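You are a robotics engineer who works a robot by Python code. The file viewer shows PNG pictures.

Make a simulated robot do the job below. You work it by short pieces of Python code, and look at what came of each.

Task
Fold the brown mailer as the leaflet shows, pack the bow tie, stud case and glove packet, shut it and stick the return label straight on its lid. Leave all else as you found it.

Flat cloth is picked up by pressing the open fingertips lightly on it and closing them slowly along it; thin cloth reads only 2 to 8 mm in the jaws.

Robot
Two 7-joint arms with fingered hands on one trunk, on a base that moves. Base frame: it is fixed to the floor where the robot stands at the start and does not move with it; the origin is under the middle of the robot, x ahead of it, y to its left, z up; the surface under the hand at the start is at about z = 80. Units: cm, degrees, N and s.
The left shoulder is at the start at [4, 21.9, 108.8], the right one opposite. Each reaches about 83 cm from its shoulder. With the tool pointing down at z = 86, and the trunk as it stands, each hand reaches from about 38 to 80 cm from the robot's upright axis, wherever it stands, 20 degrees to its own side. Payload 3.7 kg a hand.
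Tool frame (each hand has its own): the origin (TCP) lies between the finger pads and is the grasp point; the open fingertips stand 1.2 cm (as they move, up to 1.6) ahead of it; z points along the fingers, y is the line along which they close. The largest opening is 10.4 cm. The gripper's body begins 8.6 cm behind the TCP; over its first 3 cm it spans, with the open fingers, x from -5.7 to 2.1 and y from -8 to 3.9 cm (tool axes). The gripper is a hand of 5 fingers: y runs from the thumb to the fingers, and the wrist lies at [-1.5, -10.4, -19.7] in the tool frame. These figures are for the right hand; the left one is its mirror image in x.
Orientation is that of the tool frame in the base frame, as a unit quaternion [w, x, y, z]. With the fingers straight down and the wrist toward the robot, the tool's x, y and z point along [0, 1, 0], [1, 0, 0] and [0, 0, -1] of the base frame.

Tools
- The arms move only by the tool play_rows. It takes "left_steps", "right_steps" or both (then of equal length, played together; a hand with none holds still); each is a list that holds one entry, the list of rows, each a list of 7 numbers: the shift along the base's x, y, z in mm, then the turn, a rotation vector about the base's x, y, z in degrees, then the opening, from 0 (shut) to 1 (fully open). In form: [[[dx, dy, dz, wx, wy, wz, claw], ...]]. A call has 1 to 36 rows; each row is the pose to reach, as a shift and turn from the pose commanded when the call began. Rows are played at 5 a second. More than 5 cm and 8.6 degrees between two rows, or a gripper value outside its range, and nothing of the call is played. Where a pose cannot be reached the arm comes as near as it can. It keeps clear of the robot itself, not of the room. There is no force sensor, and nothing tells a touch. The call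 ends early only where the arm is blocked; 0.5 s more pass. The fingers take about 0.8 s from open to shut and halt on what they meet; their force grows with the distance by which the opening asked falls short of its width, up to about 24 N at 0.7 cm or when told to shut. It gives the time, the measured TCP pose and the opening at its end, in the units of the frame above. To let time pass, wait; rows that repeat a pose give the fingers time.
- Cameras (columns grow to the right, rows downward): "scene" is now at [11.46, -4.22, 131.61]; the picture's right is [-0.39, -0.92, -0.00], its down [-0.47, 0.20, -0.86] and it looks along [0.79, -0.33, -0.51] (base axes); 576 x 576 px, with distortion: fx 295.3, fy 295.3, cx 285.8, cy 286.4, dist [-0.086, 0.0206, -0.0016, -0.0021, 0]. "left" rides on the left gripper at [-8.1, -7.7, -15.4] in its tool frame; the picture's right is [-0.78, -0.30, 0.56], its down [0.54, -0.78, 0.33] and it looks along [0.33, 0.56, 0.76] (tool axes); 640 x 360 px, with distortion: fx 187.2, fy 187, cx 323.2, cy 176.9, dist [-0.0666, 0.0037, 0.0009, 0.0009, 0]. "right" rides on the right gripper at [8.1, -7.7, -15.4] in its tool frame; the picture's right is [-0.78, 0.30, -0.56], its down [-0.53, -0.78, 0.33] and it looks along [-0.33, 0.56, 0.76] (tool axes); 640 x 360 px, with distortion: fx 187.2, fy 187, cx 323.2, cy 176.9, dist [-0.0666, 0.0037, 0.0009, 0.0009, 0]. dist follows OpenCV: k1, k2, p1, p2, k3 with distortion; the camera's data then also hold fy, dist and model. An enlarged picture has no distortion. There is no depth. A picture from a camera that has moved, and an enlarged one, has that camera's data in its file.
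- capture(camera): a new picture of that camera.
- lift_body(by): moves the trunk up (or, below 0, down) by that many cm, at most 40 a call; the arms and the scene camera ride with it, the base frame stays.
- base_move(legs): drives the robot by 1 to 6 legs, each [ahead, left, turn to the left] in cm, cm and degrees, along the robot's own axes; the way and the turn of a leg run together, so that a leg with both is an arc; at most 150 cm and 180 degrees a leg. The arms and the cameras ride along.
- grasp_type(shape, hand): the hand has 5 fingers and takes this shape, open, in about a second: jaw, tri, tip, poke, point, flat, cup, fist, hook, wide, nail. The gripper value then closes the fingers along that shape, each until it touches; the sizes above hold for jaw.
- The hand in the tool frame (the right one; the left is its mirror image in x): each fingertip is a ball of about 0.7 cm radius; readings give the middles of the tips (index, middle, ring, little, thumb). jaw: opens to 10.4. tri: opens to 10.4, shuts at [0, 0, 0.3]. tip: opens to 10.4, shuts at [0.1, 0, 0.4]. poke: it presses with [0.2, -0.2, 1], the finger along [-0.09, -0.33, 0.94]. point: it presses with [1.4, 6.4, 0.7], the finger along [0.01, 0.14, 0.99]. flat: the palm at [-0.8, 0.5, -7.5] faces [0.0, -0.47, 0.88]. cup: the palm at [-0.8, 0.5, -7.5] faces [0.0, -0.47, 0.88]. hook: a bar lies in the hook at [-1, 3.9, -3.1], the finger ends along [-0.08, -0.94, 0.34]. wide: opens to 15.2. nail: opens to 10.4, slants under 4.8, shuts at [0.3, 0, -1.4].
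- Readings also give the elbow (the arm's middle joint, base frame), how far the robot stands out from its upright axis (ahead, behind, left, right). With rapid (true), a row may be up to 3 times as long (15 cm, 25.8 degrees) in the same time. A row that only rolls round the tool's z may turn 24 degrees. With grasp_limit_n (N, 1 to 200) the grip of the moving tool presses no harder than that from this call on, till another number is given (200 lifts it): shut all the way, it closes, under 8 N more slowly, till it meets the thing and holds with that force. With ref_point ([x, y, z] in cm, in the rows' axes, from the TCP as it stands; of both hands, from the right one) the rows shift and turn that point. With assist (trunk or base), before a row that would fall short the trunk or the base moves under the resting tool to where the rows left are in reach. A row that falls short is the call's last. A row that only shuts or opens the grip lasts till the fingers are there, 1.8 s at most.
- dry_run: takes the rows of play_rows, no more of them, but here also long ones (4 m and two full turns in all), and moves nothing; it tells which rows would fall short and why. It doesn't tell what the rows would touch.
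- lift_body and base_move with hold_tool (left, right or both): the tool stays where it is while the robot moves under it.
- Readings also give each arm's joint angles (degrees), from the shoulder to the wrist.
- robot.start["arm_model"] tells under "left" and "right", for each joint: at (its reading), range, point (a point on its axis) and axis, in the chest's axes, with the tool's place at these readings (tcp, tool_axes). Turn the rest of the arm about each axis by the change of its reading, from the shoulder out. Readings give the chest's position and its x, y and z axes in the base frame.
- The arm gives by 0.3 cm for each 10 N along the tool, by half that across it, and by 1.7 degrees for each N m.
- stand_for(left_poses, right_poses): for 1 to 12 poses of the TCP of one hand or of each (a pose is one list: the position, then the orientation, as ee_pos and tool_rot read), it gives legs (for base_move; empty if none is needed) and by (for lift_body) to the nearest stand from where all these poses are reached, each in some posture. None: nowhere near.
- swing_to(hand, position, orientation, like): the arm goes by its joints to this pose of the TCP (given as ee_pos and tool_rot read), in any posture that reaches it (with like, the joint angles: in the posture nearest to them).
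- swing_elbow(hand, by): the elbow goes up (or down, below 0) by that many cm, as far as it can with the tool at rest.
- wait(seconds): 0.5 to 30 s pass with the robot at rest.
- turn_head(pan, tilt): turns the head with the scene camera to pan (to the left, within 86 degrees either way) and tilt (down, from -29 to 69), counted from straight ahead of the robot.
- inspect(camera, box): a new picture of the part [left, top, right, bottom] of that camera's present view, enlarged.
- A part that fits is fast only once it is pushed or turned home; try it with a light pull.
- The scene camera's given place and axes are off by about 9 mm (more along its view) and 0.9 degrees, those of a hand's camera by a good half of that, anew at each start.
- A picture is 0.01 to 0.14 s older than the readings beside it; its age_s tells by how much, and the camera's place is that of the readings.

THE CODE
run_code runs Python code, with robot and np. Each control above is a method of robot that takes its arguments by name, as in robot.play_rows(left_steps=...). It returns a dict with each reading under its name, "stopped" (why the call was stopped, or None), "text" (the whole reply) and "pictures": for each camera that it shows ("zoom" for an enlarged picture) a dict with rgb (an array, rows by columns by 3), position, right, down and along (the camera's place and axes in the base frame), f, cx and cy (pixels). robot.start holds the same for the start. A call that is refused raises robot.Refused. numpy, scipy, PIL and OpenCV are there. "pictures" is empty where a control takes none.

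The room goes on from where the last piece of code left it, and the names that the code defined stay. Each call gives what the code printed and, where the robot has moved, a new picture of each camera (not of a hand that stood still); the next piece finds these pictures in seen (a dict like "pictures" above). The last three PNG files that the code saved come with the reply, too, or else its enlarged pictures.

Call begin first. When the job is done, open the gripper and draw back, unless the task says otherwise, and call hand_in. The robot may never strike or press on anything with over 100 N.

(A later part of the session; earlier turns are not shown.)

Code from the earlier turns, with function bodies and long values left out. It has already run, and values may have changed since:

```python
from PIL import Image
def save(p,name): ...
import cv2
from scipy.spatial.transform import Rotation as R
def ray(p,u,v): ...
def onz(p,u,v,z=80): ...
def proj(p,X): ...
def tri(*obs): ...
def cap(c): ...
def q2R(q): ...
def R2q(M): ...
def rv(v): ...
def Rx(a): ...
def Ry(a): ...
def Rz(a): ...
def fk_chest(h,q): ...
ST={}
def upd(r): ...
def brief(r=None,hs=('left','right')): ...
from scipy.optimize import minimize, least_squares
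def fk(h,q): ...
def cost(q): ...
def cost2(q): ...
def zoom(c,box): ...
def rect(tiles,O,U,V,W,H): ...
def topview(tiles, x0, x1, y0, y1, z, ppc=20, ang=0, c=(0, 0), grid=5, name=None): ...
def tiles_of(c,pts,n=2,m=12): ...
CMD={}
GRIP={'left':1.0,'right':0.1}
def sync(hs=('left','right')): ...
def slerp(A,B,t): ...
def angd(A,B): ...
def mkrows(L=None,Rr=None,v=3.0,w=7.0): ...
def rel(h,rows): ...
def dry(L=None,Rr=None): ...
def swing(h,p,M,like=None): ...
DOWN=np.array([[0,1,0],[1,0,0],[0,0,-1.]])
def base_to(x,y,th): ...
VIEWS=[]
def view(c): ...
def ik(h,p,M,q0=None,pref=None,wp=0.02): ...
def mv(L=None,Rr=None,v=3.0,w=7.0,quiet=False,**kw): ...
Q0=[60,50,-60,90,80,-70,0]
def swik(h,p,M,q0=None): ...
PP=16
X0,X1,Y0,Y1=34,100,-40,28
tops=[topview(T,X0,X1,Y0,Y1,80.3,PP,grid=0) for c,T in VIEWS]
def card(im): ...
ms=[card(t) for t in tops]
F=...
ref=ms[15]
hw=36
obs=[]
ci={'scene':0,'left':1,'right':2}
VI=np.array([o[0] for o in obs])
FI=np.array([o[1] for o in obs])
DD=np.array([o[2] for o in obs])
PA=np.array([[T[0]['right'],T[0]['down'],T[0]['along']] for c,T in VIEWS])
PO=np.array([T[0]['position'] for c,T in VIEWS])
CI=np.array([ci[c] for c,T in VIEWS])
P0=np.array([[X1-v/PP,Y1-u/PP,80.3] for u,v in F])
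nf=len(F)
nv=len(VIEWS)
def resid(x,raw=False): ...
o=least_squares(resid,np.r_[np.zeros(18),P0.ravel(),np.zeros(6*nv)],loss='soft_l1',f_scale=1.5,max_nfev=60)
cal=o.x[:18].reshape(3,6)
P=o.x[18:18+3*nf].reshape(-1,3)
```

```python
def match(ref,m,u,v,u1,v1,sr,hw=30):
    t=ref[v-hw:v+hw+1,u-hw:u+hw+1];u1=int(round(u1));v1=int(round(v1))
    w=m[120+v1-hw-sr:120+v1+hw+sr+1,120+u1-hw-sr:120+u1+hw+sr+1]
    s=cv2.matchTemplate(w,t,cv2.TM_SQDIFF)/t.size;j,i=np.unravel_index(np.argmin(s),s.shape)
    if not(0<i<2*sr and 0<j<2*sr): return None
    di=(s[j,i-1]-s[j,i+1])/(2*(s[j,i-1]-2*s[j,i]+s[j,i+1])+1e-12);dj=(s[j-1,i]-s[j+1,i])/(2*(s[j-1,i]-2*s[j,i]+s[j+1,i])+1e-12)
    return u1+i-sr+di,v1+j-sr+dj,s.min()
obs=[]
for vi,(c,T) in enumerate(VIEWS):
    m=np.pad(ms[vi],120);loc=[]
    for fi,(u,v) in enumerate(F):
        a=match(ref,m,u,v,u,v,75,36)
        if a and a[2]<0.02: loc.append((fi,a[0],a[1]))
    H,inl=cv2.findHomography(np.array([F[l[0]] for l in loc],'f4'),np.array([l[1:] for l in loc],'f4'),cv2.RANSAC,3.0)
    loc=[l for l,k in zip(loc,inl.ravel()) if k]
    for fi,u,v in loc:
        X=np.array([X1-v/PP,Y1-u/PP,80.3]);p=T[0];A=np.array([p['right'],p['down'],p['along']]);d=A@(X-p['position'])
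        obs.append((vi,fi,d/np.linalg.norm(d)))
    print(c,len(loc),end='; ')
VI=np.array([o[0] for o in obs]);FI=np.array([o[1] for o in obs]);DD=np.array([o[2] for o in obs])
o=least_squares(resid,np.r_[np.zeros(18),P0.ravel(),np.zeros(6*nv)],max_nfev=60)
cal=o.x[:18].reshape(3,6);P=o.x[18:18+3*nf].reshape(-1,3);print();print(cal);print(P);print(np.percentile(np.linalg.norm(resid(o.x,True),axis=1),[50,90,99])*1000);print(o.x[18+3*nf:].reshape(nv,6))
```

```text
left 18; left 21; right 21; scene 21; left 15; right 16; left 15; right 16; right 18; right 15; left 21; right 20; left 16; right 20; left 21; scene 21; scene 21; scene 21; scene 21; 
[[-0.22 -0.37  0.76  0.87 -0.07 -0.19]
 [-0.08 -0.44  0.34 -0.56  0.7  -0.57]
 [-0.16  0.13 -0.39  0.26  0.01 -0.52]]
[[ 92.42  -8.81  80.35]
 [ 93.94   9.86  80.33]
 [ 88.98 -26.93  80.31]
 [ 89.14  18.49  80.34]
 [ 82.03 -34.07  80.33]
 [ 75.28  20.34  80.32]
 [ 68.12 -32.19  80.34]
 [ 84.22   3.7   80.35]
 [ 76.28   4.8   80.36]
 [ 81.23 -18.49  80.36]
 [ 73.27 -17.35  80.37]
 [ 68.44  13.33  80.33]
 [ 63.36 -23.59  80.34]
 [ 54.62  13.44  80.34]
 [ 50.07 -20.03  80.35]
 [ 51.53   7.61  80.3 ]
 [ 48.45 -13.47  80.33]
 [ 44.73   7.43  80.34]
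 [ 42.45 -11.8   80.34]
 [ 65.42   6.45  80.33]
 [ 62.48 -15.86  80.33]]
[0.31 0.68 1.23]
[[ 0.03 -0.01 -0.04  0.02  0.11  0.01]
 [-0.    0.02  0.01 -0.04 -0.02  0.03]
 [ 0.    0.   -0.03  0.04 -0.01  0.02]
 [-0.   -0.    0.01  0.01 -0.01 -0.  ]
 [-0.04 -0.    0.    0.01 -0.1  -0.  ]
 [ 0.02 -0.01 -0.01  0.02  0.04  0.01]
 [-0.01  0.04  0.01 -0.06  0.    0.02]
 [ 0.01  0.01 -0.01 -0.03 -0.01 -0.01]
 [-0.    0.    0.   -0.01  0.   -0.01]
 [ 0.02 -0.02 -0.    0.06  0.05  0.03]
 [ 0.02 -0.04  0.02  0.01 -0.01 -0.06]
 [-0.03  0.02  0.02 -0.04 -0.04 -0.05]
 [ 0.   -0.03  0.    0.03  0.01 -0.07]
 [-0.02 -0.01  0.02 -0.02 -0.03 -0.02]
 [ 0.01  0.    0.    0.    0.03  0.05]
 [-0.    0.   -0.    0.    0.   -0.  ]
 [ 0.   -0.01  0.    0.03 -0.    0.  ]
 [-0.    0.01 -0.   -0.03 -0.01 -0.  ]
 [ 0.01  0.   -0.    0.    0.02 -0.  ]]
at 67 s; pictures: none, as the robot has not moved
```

```python
CAL=cal.copy()
def fix(p,c):
    if p.get('fixed'): return p
    p=dict(p);A=np.array([p['right'],p['down'],p['along']]);e=CAL[ci[c]]
    p['position']=p['position']+A.T@e[:3];A2=rv(e[3:]).T@A;p['right'],p['down'],p['along']=A2;p['fixed']=True;return p
def cap(c): return fix(robot.capture(camera=c)['pictures'][c],c)
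def zoom(c,box): return fix(robot.inspect(camera=c,box=[int(x) for x in box])['pictures']['zoom'],c)
ctr=P[7:11].mean(0);d=(P[7]+P[8]-P[9]-P[10]);ang=np.degrees(np.arctan2(d[1],d[0]))-90;print(ctr,ang)
topview([fix(t,'scene') for t in VIEWS[15][1]],-38,18,-30,30,80.34,24,ang=ang,c=ctr[:2],grid=2,name='a.png');
def mv(L=None,Rr=None,v=3.0,w=7.0,quiet=False,tol=2.0,**kw):
    out=mkrows(L,Rr,v,w);n=len(next(iter(out.values())))
    for s in range(0,n,36):
        args={h+'_steps':rel(h,out[h][s:s+36]) for h in out}
        r=upd(robot.play_rows(**args,**kw));ST['text']=r['text']
        for h in out:
            p,M,g=out[h][s:s+36][-1];CMD[h]=(p,M);GRIP[h]=g
        extra=[l for l in r['text'].split('\n') if 'joints allow' not in l and not any(l.startswith(k) for k in ('time_s','left_','right_','trunk travel','robot x','stands out','chest ','head pan'))]
        if extra: print('NOTE:',extra)
        bad=[h for h in out if np.linalg.norm(np.array(ST[h+'_ee_pos'])-CMD[h][0])>tol or angd(q2R(ST[h+'_tool_rot']),CMD[h][1])>8 or 'out of reach' in r['text'] or 'short by' in r['text']]
        if r.get('stopped') or bad:
            print('STOPPED',r.get('stopped'),bad);sync(list(out));brief(hs=list(out));raise RuntimeError('stopped')
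    if not quiet:
        for h in out:
            print(h[0],'at',np.array(ST[h+'_ee_pos']),'err',np.array(ST[h+'_ee_pos'])-CMD[h][0],'rot %.1f'%angd(q2R(ST[h+'_tool_rot']),CMD[h][1]),'gap',ST[h+'_finger_gap'],'q',np.round(ST[h+'_joint angles']).astype(int))
    return r
def shape(h,s):
    r=upd(robot.grasp_type(shape=s,hand=h));GRIP[h]=1.0;print(h,s,ST[h+'_finger_gap'],ST[h+'_fingertips'])
shape('right','nail')
ims=[]
for g in [0.6,0.45,0.3,0.15,0.0]:
    mv(Rr=[(None,None,g),None,None],quiet=True);print(g,ST['right_finger_gap'],ST['right_fingertips'])
    if g in(0.6,0.45,0.15,0.0): ims.append(zoom('right',[270,160,410,270])['rgb'])
Image.fromarray(np.vstack([np.hstack(ims[:2]),np.hstack(ims[2:])])).save('b.png')
```

```text
[78.75 -6.84 80.36] -7.70530662134513
right nail 9.79 [[0.02, 5.72, 0.24], [-0.83, -0.26, -4.55], [-2.49, -0.79, -5.09], [-3.59, -0.97, -5.69], [-0.02, -5.77, 0.22]]
0.6 6.24 [[-0.05, 3.79, -0.29], [-0.96, -0.45, -4.72], [-2.52, -0.69, -5.63], [-3.59, -0.91, -6.16], [0.09, -3.8, -0.33]]
0.45 4.71 [[0.13, 3.03, -1.41], [-0.96, -0.45, -4.72], [-2.51, -0.66, -5.49], [-3.59, -0.91, -6.16], [0.05, -3.13, -1.44]]
0.3 3.18 [[0.16, 2.31, -1.3], [-0.96, -0.45, -4.72], [-2.51, -0.66, -5.49], [-3.59, -0.91, -6.16], [0.22, -2.36, -1.52]]
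0.15 1.58 [[0.18, 1.5, -1.41], [-0.96, -0.45, -4.72], [-2.51, -0.66, -5.49], [-3.65, -0.8, -6.23], [0.27, -1.56, -1.44]]
0.0 0.0 [[0.47, 0.31, -1.4], [-0.93, -0.4, -4.96], [-2.55, -0.73, -5.84], [-3.64, -0.78, -6.41], [0.15, -0.57, -1.45]]
at 76 s; pictures: scene, right, a.png, b.png
```

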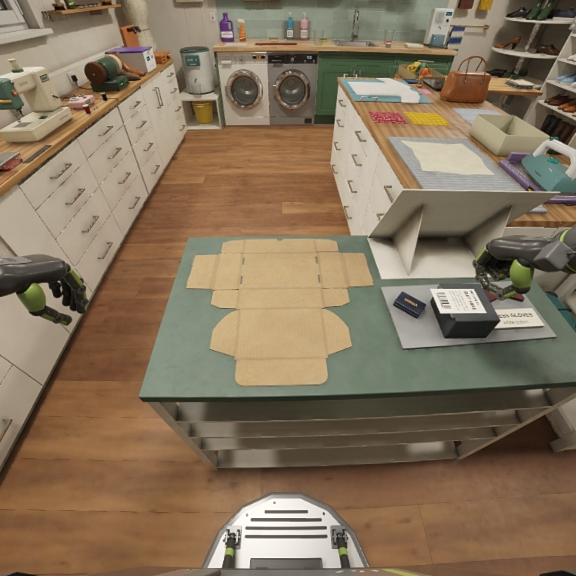

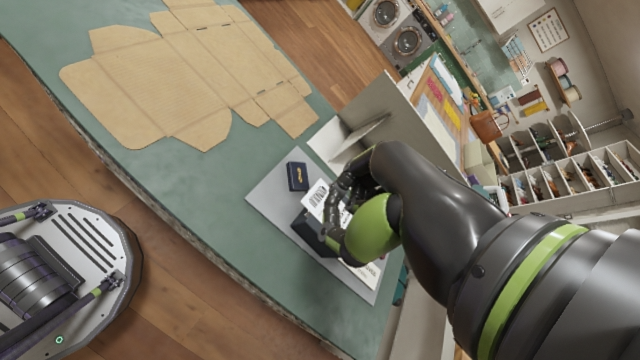

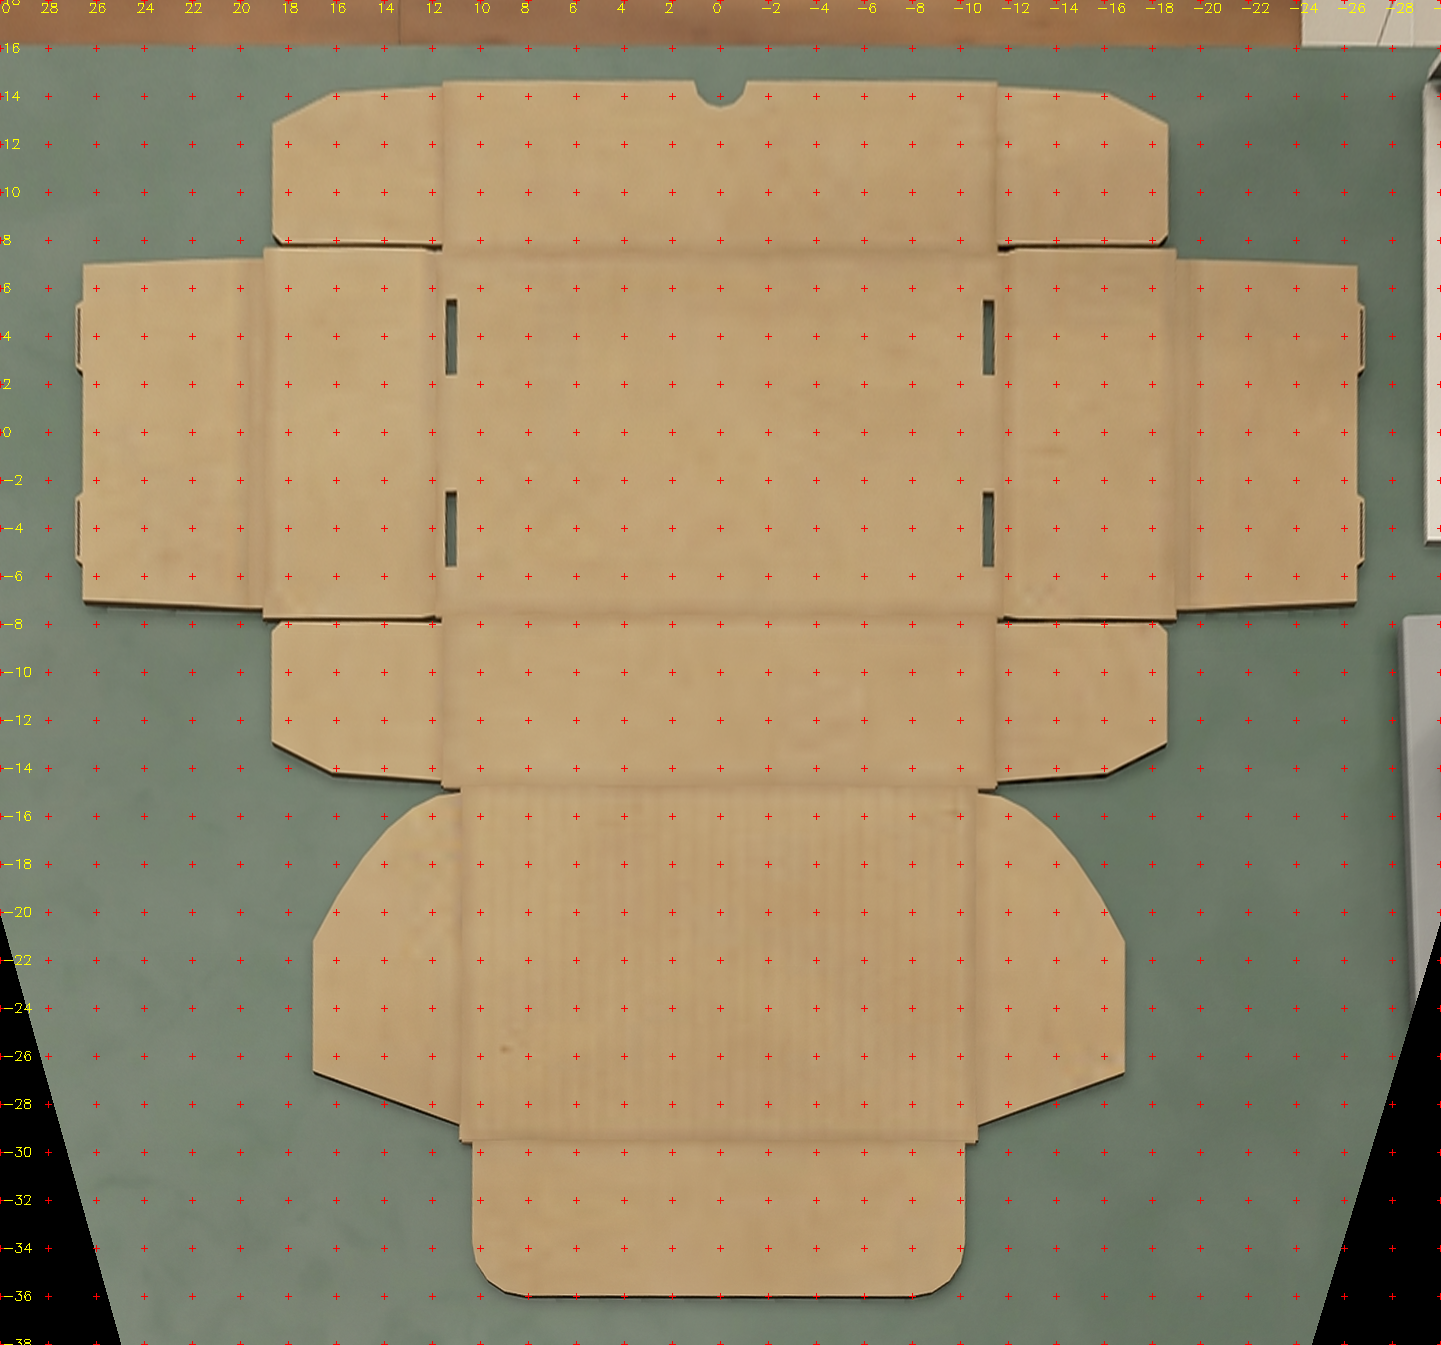

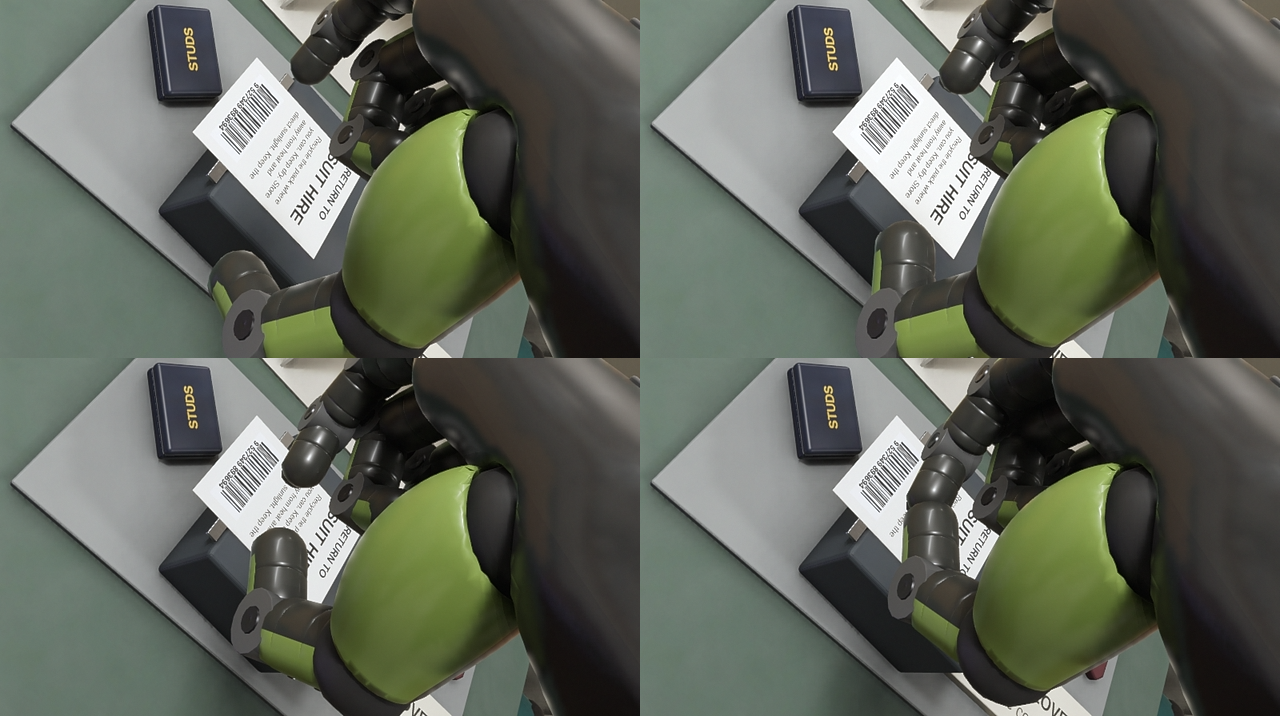

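```python
TA=-7.7;RT=Rz(TA);OT=np.array([ctr[0],ctr[1],80.0])+RT@np.array([-38.5,0,0])
def W(a,b=None,z=None):
    return OT+RT@(np.array(a,float) if b is None else np.array([a,b,z],float))
def Tc(p): return RT.T@(np.array(p,float)-OT)
def O(yaw=0,pitch=0,roll=0):
    # pitch>0: tool z leans toward tool +y (finger side); roll about the horizontal tool y
    return RT@Rz(yaw)@Ry(-pitch)@Rx(roll)@DOWN
def top(c='scene',a=(-8,58),b=(-32,34),z=0.34,ppc=16,name='a.png',n=2,grid=5):
    T=tiles_of(c,[W(x,y,z) for x in a for y in b],n,m=4)
    return topview(T,a[0],a[1],b[0],b[1],80+z,ppc,ang=TA,c=OT[:2],grid=grid,name=name)
def tips(h):
    M=q2R(ST[h+'_tool_rot']);return np.array([Tc(np.array(ST[h+'_ee_pos'])+M@np.array(t)) for t in ST[h+'_fingertips']])
shape('right','jaw')
p=W(-32.5,3,0);base_to(p[0],p[1],TA)
upd(robot.lift_body(by=-8));sync();print(ST['stands out'],ST['chest position'],Tc(list(ST['robot x, y, heading'][:2])+[80]))
for y in (-40,-30,0,30,60,70,80):
    q,e,a,pts=ik('right',W(28,5,1),O(y),Q0);print(y,q.round(),round(e,2),Tc(pts[3]))
q,e,a,pts=ik('right',W(30,0,1),O(-28),Q0);print(q.round(),e)
mv(Rr=[(W(20,-15,18),O(-10)),(W(30,0,6),O(-28))])
print(tips('right'))
```

```text
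right jaw 9.92 [[0.46, 5.53, 0.36], [-1.26, 5.5, 0.48], [-2.83, 5.12, 0.19], [-4.31, 4.64, -1.34], [-0.03, -5.79, 0.16]]
None [9.26, 5.57, -7.5]
[52.5, 36.2, 60.2, 55.5] [8.91, 5.78, 113.48] [-32.05   2.97   0.  ]
-40 [ 64.  -9. -66.  49.  16. -93.  90.] 0.0 [ -0.21 -11.6   20.76]
-30 [ 60.  -6. -60.  57.  10. -91.  79.] 0.0 [ -0.96 -13.21  18.55]
0 [ 57.   4. -60.  69.  20. -77.  54.] 0.0 [ -1.24 -18.77  17.17]
30 [ 62.  11. -66.  69.  44. -60.  24.] 0.0 [ -0.31 -22.95  19.5 ]
60 [ 62.   8. -57.  56.  66. -61. -26.] 0.0 [ -0.09 -21.4   19.53]
70 [ 63.   5. -54.  48.  72. -65. -42.] 0.0 [  0.37 -19.89  20.25]
80 [ 63.  -1. -42.  38.  67. -73. -59.] 0.0 [  0.55 -16.76  20.71]
[ 56.  -2. -51.  60.   5. -88.  70.] 0.000766727258667106
r at [70.41 -5.64 85.81] err [ 0.08  0.06 -0.19] rot 0.4 gap 9.81 q [ 62   1 -56  65  13 -94  72]
[[35.61 -2.23  5.47]
 [34.7  -3.79  5.35]
 [33.97 -5.09  5.87]
 [33.03 -6.37  7.69]
 [24.87  2.86  5.62]]
at 86 s; pictures: scene, right, left
```

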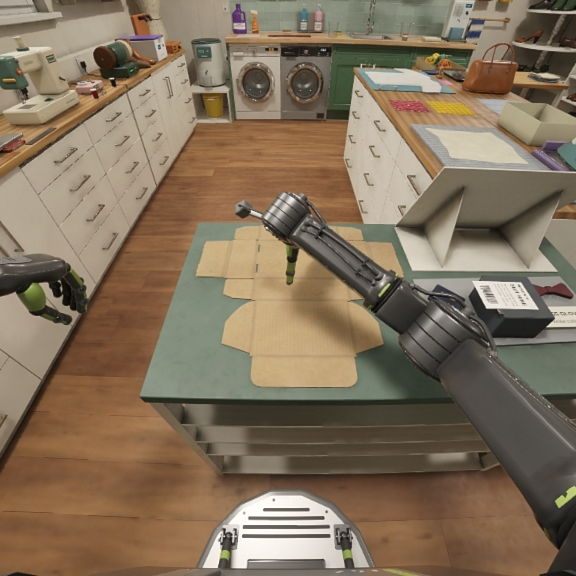

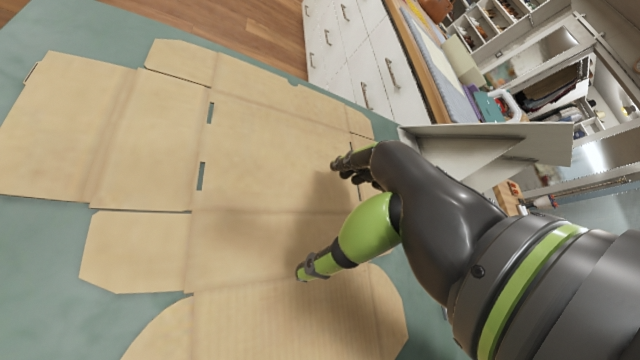

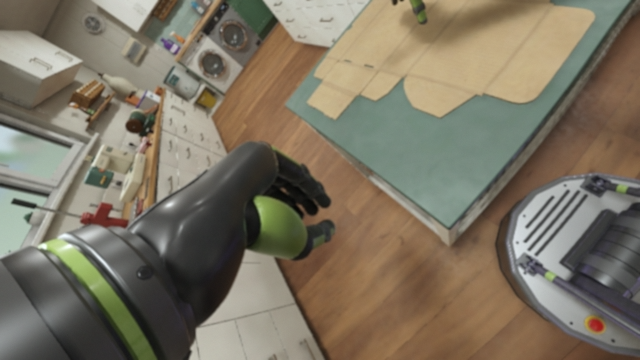

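```python
for z in (2.2,1.7,1.4,1.1,0.8):
    mv(Rr=[(W(30,0,z),O(-28,-1.2))],v=1.5,quiet=True);print(z,Tc(ST['right_ee_pos']),tips('right')[:,2],ST['right_finger_gap'])
```

```text
2.2 [30.09  0.15  2.06] [1.6  1.48 2.   3.83 1.99] 9.81
1.7 [30.12  0.12  1.6 ] [1.14 1.03 1.56 3.38 1.53] 9.81
1.4 [30.01  0.01  1.6 ] [1.18 1.06 1.58 3.4  1.49] 9.81
1.1 [30.2   0.18  1.43] [1.07 1.18 1.47 3.28 1.27] 9.75
0.8 [30.21  0.22  1.39] [1.06 1.13 1.47 3.29 1.19] 9.76
at 90 s; pictures: scene, right
```

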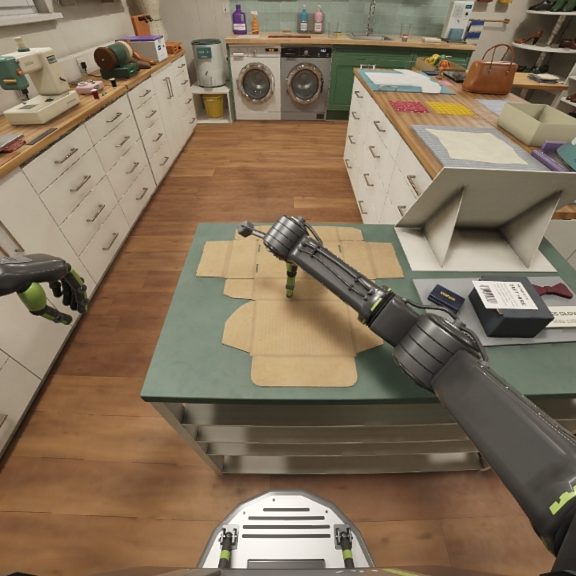

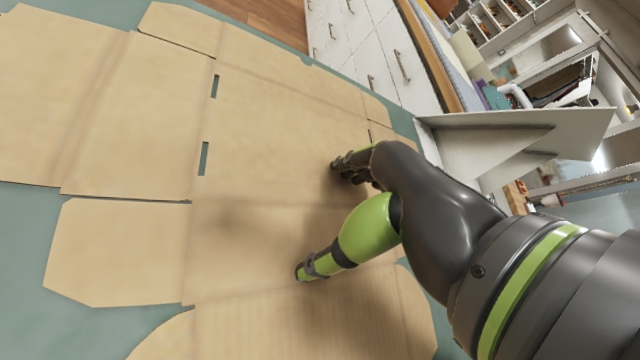

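```python
mv(Rr=[(W(30,0,1.05),O(-28,1.5))],quiet=True);print(Tc(ST['right_ee_pos']),tips('right')[:,2])
mv(Rr=[(W(27.5,5.5,1.05),O(-28,1.5)),(W(27.5,5.5,1.05),O(2,1.5))],v=1,w=3);print(tips('right')[:,2])
```

```text
[30.    0.05  1.3 ] [1.14 1.08 1.55 3.36 1.01]
r at [68.54  0.23 81.44] err [-0.05  0.14  0.39] rot 0.7 gap 9.43 q [ 62   7 -71  72  26 -74  61]
[1.23 1.12 1.62 3.42 1.12]
at 95 s; pictures: scene, right
```

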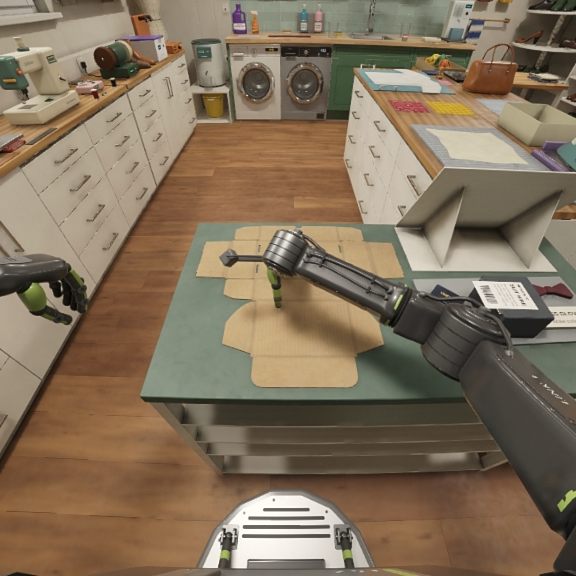

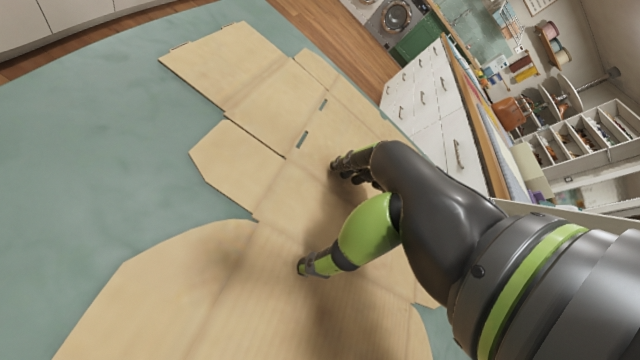

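```python
mv(Rr=[(W(27,3,8),None),(W(20,-16,14),O(25,20))])
shape('right','poke');shape('left','poke')
upd(robot.wait(seconds=1));print(ST['right_fingertips'],ST['left_fingertips'])
mv(L=[(W(18,24,14),O(-25,20))])
print(ST['right_fingertips'],ST['left_fingertips'])
top();
```

```text
r at [ 58.31 -20.21  94.07] err [0.03 0.   0.07] rot 0.4 gap 10.34 q [ 57  62 -59 119  47 -48  37]
right poke 0.04 [[0.2, 0.43, 0.36], [-0.93, -0.33, -4.49], [-2.45, -0.77, -5.25], [-3.97, -0.95, -5.64], [1.23, 0.02, -3.71]]
left poke 0.0 [[-0.13, 0.65, 0.37], [0.86, -0.41, -4.43], [2.52, -0.74, -5.22], [3.88, -0.94, -5.65], [-1.05, 0.13, -3.95]]
[[0.21, 0.07, 0.28], [-0.9, -0.44, -4.7], [-2.5, -0.67, -5.52], [-3.82, -0.79, -6.28], [0.73, -0.32, -4.01]] [[-0.27, 0.1, 0.34], [0.97, -0.3, -4.7], [2.43, -0.68, -5.46], [3.78, -0.82, -6.22], [-0.65, -0.28, -4.05]]
l at [61.65 19.59 94.01] err [-0.   -0.1   0.01] rot 0.5 gap 0.0 q [ 63  68 -67 122  49 -44  39]
[[0.21, 0.07, 0.28], [-0.9, -0.44, -4.7], [-2.5, -0.67, -5.52], [-3.82, -0.79, -6.28], [0.73, -0.32, -4.01]] [[-0.32, 0.05, 0.27], [0.97, -0.3, -4.7], [2.43, -0.68, -5.46], [3.78, -0.82, -6.22], [-0.65, -0.28, -4.05]]
at 106 s; pictures: scene, right, left, a.png
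```

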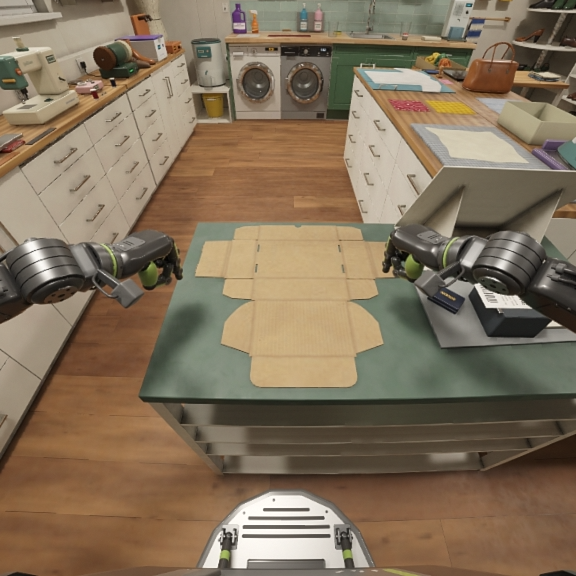

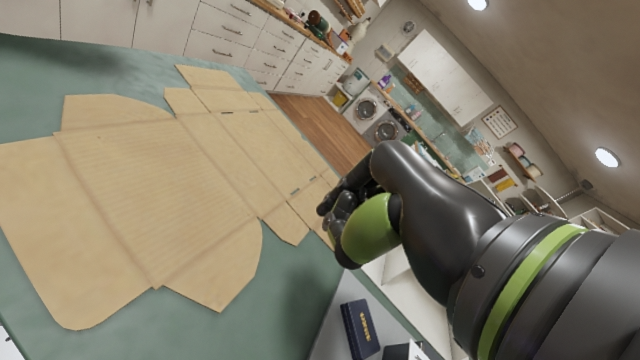

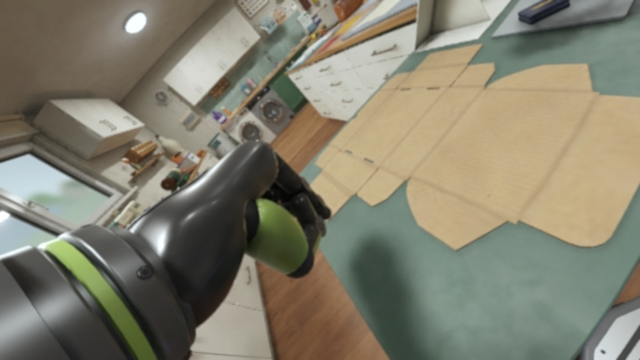

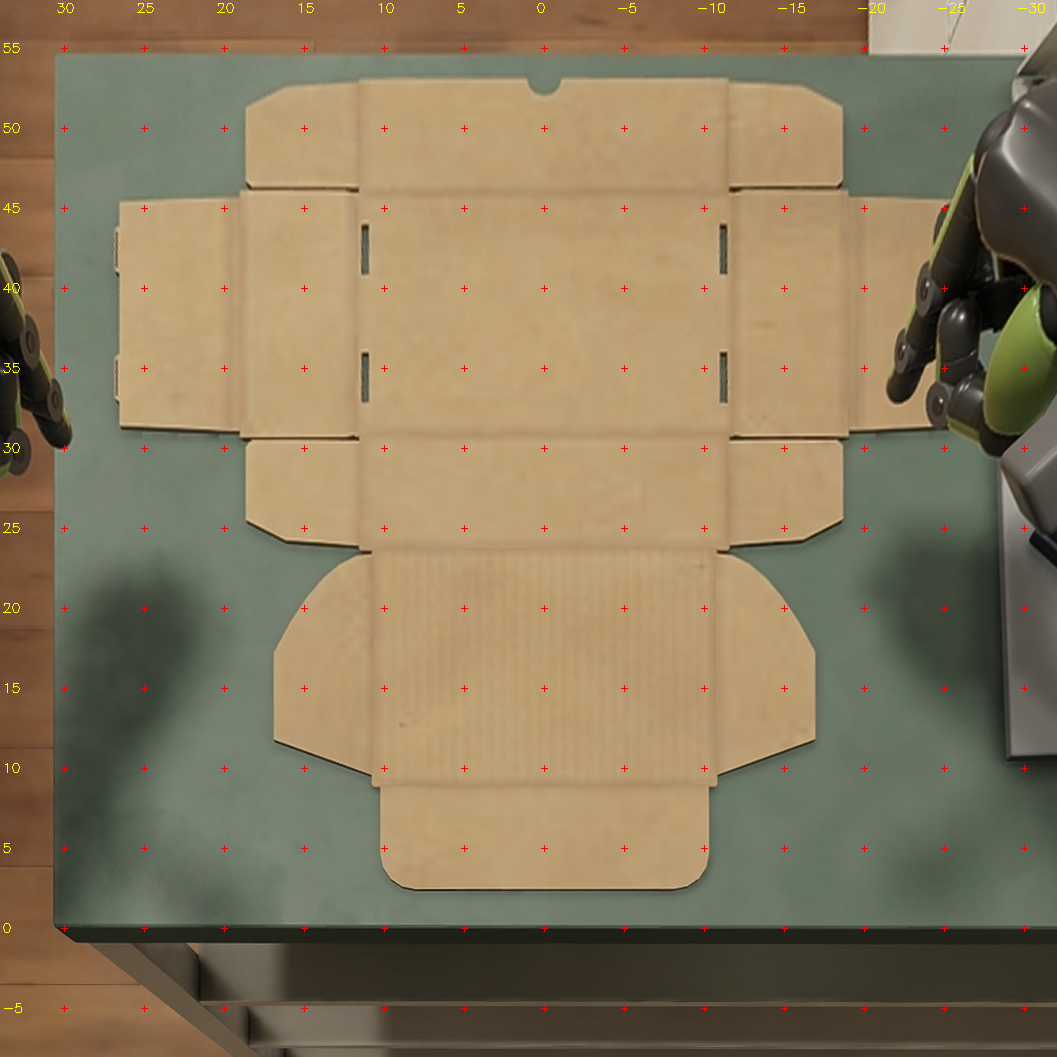

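```python
TIP={'right':np.array([0.21,0.07,0.28]),'left':np.array([-0.3,0.06,0.28])}
def ft(h,p,M,g=None,tip=None): return (W(p)-M@(TIP[h] if tip is None else np.array(tip)),M,g)
def loc(c,th,u,v,z): 
    d=Rz(th)@np.array([u,v,0.]);return np.array([c[0]+d[0],c[1]+d[1],z])
ML=O(-25,20);MR=O(25,20)
def notch(c,th,z=0.72,v=13.35): return ft('left',loc(c,th,-6.75,v,z),ML),ft('right',loc(c,th,-6.75,-v,z),MR)
a1,b1=notch((30,0),0,4,13.6);a2,b2=notch((30,0),0,0.72,13.6)
mv(L=[a1],Rr=[b1]);mv(L=[a2],Rr=[b2],v=1);print(tips('left')[0],tips('right')[0])
seq=[notch((30,0),0),notch((27.5,5),0)]+[notch((27.5,5),t) for t in range(5,31,5)]
mv(L=[s[0] for s in seq],Rr=[s[1] for s in seq],v=0.8);print(tips('left')[0],tips('right')[0])
```

```text
l at [65.53  9.05 84.39] err [0.03 0.03 0.15] rot 0.4 gap 0.0 q [ 54  44 -70 106  26 -45  48]
r at [ 61.73 -18.54  84.19] err [ 0.   -0.02 -0.05] rot 0.3 gap 0.04 q [ 48  52 -63 106  32 -39  40]
l at [65.48  8.86 80.95] err [-0.02 -0.16 -0.01] rot 0.4 gap 0.0 q [ 50  43 -70 102  22 -42  49]
r at [ 61.92 -18.46  81.02] err [0.19 0.06 0.06] rot 0.3 gap 0.04 q [ 45  50 -63 103  28 -35  40]
[23.23 13.43  0.71] [ 23.44 -13.52   0.78]
l at [57.39  9.73 80.98] err [0.15 0.01 0.02] rot 0.4 gap 0.0 q [ 41  49 -68 120  11 -50  56]
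r at [ 67.38 -15.44  81.  ] err [0.13 0.13 0.04] rot 0.3 gap 0.04 q [ 51  40 -65  91  31 -36  36]
[15.3  13.21  0.7 ] [28.3  -9.87  0.74]
at 114 s; pictures: scene, right, left
```

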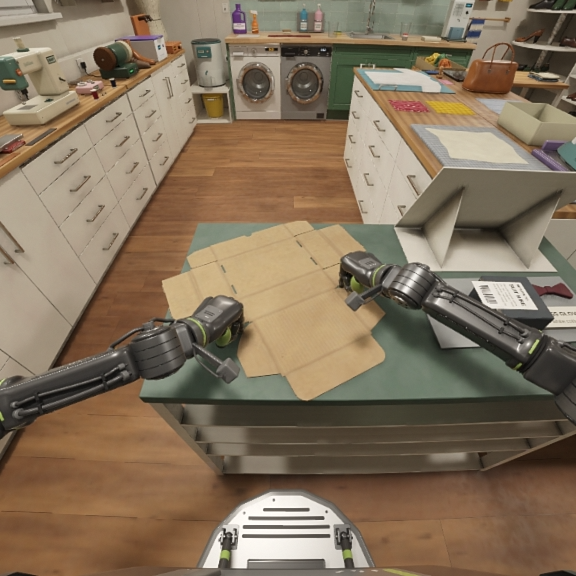

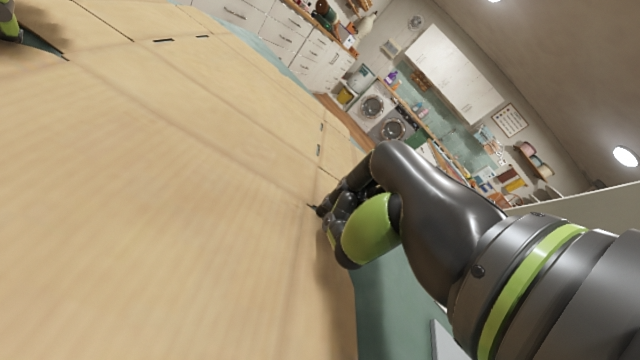

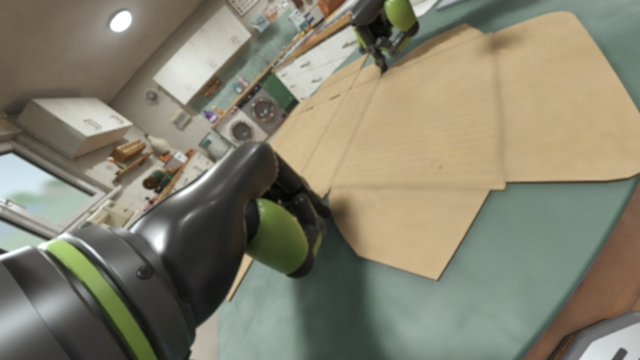

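```python
seq=[]
for t in range(35,91,5):
    k=(t-30)/60;ML=O(-25-25*k,20);MR=O(25+15*k,20);seq.append(notch((27.5,5),t))
mv(L=[s[0] for s in seq],Rr=[s[1] for s in seq],v=0.8);print(tips('left')[0],tips('right')[0])
s=notch((27.5,5),90,5);mv(L=[s[0]],Rr=[s[1]],v=1.5)
mv(L=[ft('left',[20,30,14],O(-35,20))],Rr=[ft('right',[20,-20,16],O(35,20))])
top();
```

```text
l at [54.65 -5.18 80.91] err [ 0.09 -0.16 -0.05] rot 0.4 gap 0.0 q [ 54  31 -80 107  26 -40  38]
r at [81.17 -9.2  80.96] err [ 0.35 -0.05  0.  ] rot 0.3 gap 0.04 q [ 68   7 -65  26 100 -30 -48]
[14.3  -1.8   0.64] [40.76 -1.95  0.71]
l at [54.5  -5.22 85.24] err [-0.06 -0.2  -0.  ] rot 0.4 gap 0.0 q [ 60  32 -80 111  31 -44  39]
r at [80.93 -9.13 85.12] err [ 0.11  0.02 -0.12] rot 0.4 gap 0.04 q [ 71  13 -70  38  93 -31 -32]
l at [64.45 25.67 94.19] err [-0.08 -0.03 -0.05] rot 0.2 gap 0.0 q [ 74  74 -78 108  88 -30  -5]
r at [ 57.63 -24.39  96.14] err [-0.06  0.05 -0.1 ] rot 0.4 gap 0.04 q [ 76  72 -78 112  78 -34   9]
at 126 s; pictures: scene, right, left, a.png
```

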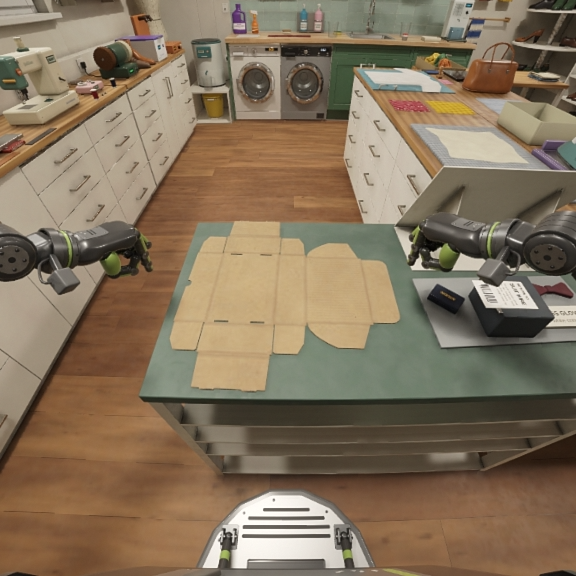

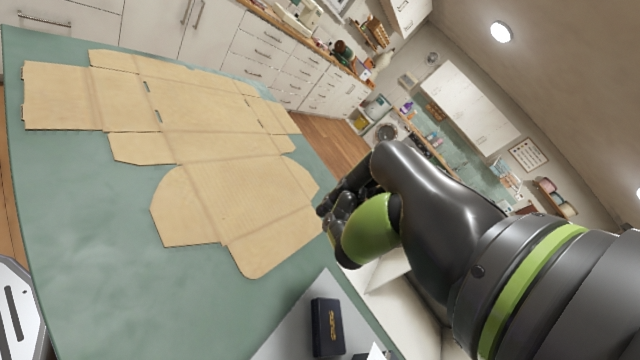

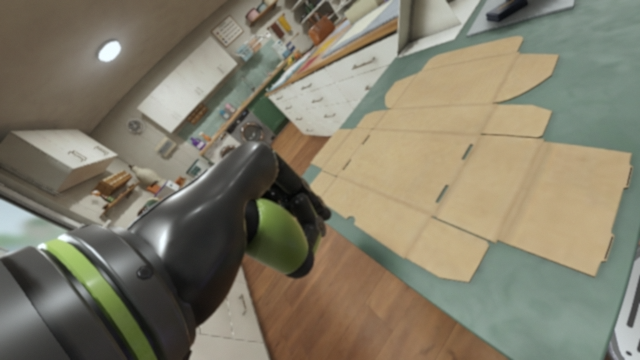

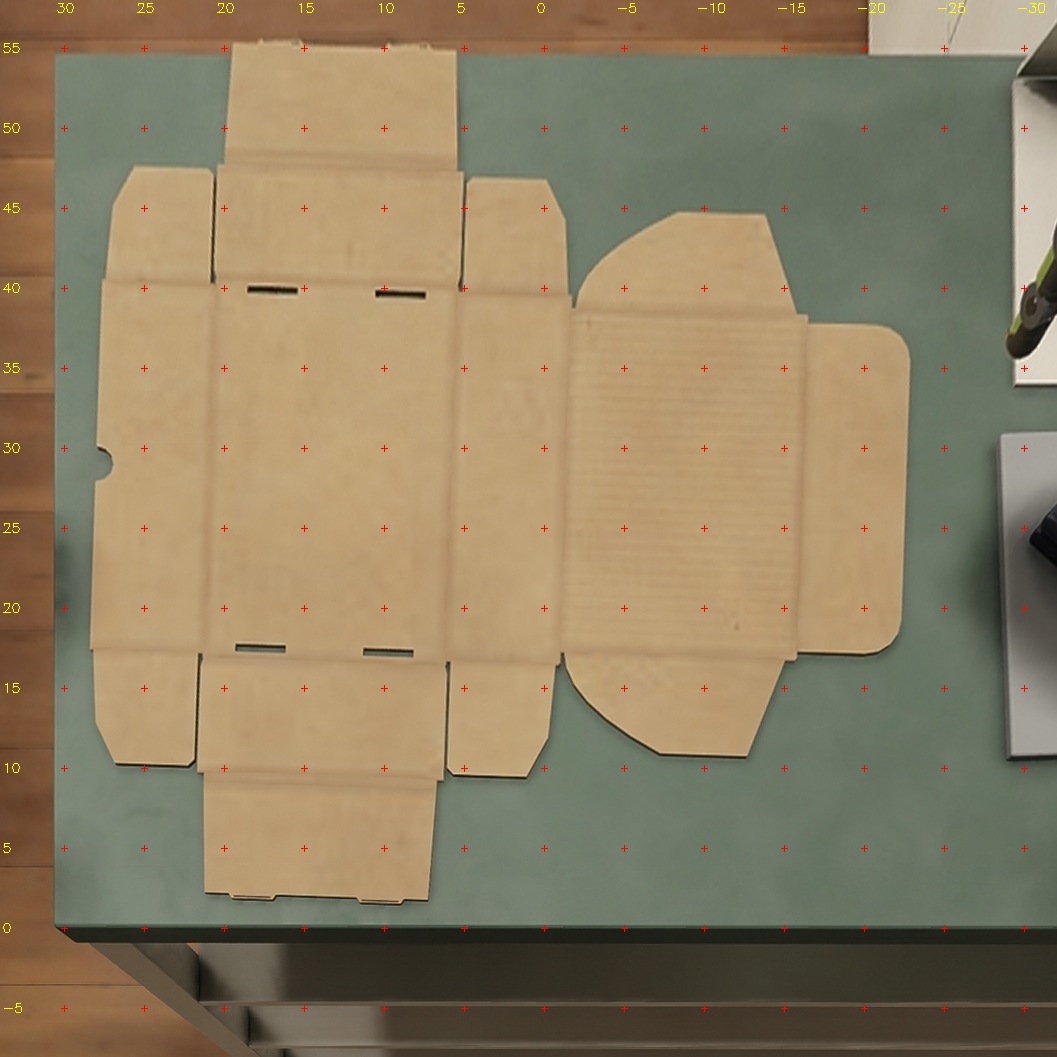

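```python
Sc=cap('scene')
pt=Sc['position']+36*(Sc['along']*0.98-0.2*Sc['down'])
xax=(pt-Sc['position']);xax/=np.linalg.norm(xax);xax=-xax
yax=-Sc['right'];yax=yax-xax*(yax@xax);yax/=np.linalg.norm(yax);Mv=np.array([xax,yax,np.cross(xax,yax)]).T
print(Tc(pt),Mv);print(ik('right',pt,Mv)[:3])
mv(Rr=[(pt,Mv)])
def side(h,c='scene',ppc=30,lim=(-14,12,-16,3),x=0.0):
    M=q2R(ST[h+'_tool_rot']);p=np.array(ST[h+'_ee_pos'])
    y0,y1,z0,z1=lim;T=tiles_of(c,[p+M@np.array([x,y,z]) for y in (y0,y1) for z in (z0,z1)],2,m=2)
    im=np.ascontiguousarray(rect(T,p+M@np.array([x,y1,z0]),M@np.array([0,y0-y1,0.]),M@np.array([0,0,z1-z0]),int((y1-y0)*ppc)+1,int((z1-z0)*ppc)+1))
    for y in range(y0,y1+1,2):
        for z in range(z0,z1+1,2): cv2.drawMarker(im,(int((y1-y)*ppc),int((z-z0)*ppc)),(255,0,0) if y or z else (0,255,255),cv2.MARKER_CROSS,7,1)
        cv2.putText(im,str(y),(int((y1-y)*ppc)-6,12),0,0.4,(255,255,0),1)
    for z in range(z0,z1+1,2): cv2.putText(im,str(z),(2,int((z-z0)*ppc)+4),0,0.4,(255,255,0),1)
    for t in ST[h+'_fingertips']: cv2.circle(im,(int((y1-t[1])*ppc),int((t[2]-z0)*ppc)),int(0.7*ppc),(0,255,255),1)
    return im
ims=[side('right')]
shape('right','nail');mv(Rr=[(None,None,0.4),None,None,None],quiet=True);ims.append(side('right'))
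shape('right','jaw');upd(robot.wait(seconds=1));ims.append(side('right'))
mv(Rr=[(None,None,0.03),None,None,None],quiet=True);ims.append(side('right'))
Image.fromarray(np.vstack([np.hstack(ims[:2]),np.hstack(ims[2:])])).save('a.png')
```

```text
[ 8.52  3.48 32.07] [[-0.81  0.13 -0.58]
 [ 0.11  0.99  0.07]
 [ 0.58 -0.   -0.81]]
(array([ 91.08,  16.56, -62.93,  67.82, 128.96, -98.34, -13.29]), np.float64(0.00034546577704363494), np.float64(0.0020690998500847023))
r at [ 49.78   0.76 111.87] err [ 0.28  0.13 -0.2 ] rot 0.5 gap 0.04 q [ 95  18 -71  69 135 -94 -16]
right nail 9.41 [[0.05, 5.35, 0.37], [-0.9, -0.44, -4.7], [-2.5, -0.67, -5.52], [-3.7, -0.75, -6.21], [-0.11, -5.59, 0.25]]
right jaw 9.39 [[0.46, 5.77, 0.31], [-1.15, 5.16, 0.41], [-2.79, 5.19, 0.2], [-4.44, 4.82, -1.48], [0.18, -5.74, 0.2]]
at 141 s; pictures: scene, right, a.png
```

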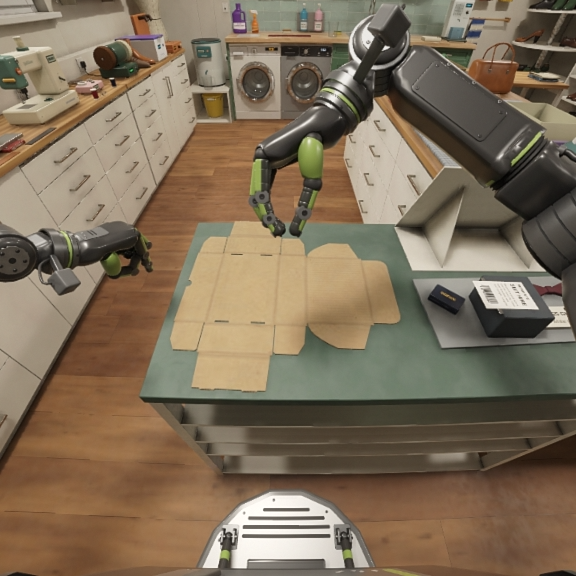

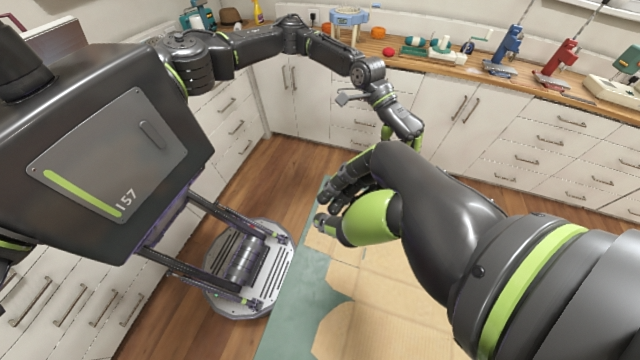

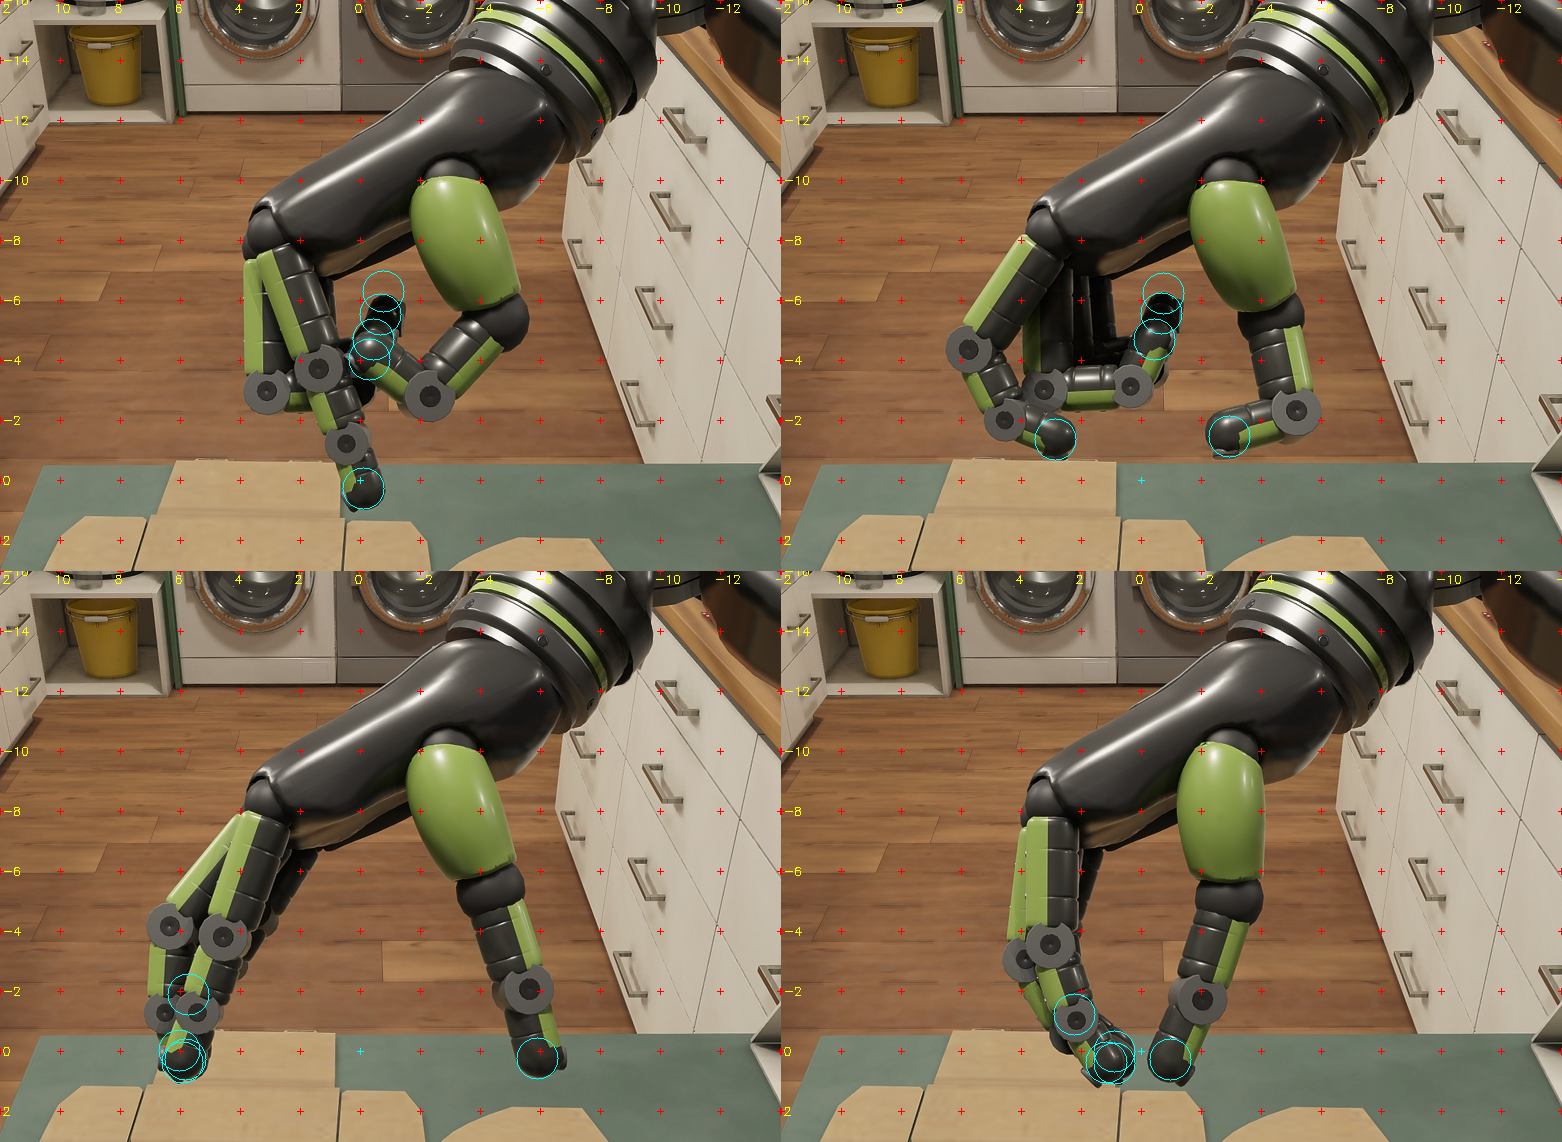

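```python
shape('right','nail');mv(Rr=[(None,None,0.42),None,None,None],quiet=True);print(ST['right_fingertips'])
z=zoom('scene',[245,195,325,255]);save(z,'a.png')
TH=np.array(ST['right_fingertips'][4])
Mn=O(88,5)
print(ik('right',*ft('right',[5,5,0.75],Mn,tip=TH)[:2])[:3])
mv(Rr=[ft('right',[5,4.8,10],Mn,tip=TH),ft('right',[5,4.8,2],Mn,tip=TH)],L=[ft('left',[22,19,8],O(-50,20)),ft('left',[22,19,2.5],O(-50,20))])
mv(L=[ft('left',[22,19,0.8],O(-50,20))],v=1)
for z in (1.1,0.85,0.65,0.5):
    mv(Rr=[ft('right',[5,4.8,z],Mn,tip=TH)],quiet=True);print(z,tips('right')[[0,4]].ravel())
```

```text
right nail 9.28 [[0.04, 5.75, 0.2], [-0.98, -0.37, -4.55], [-2.56, -0.83, -5.14], [-3.58, -0.96, -5.84], [-0.03, -5.79, 0.2]]
[[0.23, 2.9, -1.32], [-0.8, -0.38, -4.74], [-2.44, -0.68, -5.58], [-3.72, -0.74, -6.17], [0.09, -2.94, -1.57]]
(array([ 42.16,  23.44, -60.31, 105.01,  65.89, -65.68, -25.08]), np.float64(0.002037843038156669), np.float64(0.003663212095908299))
l at [65.07 14.43 82.74] err [-0.05 -0.06 -0.  ] rot 0.3 gap 0.0 q [ 62  54 -80  94  94 -23 -25]
r at [46.86  5.39 80.73] err [ 0.06 -0.03  0.04] rot 0.1 gap 4.36 q [ 69  29 -92 106  78 -42 -14]
l at [65.12 14.41 81.26] err [ 0.   -0.08  0.22] rot 0.3 gap 0.0 q [ 60  53 -80  92  95 -22 -28]
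1.1 [ 5.18 10.64  1.34  5.12  4.8   1.07]
0.85 [ 5.05 10.7   1.16  4.99  4.86  0.9 ]
0.65 [ 5.05 10.7   1.14  4.99  4.86  0.87]
0.5 [ 5.05 10.71  1.1   5.05  4.93  0.81]
at 150 s; pictures: scene, right, left, a.png
```

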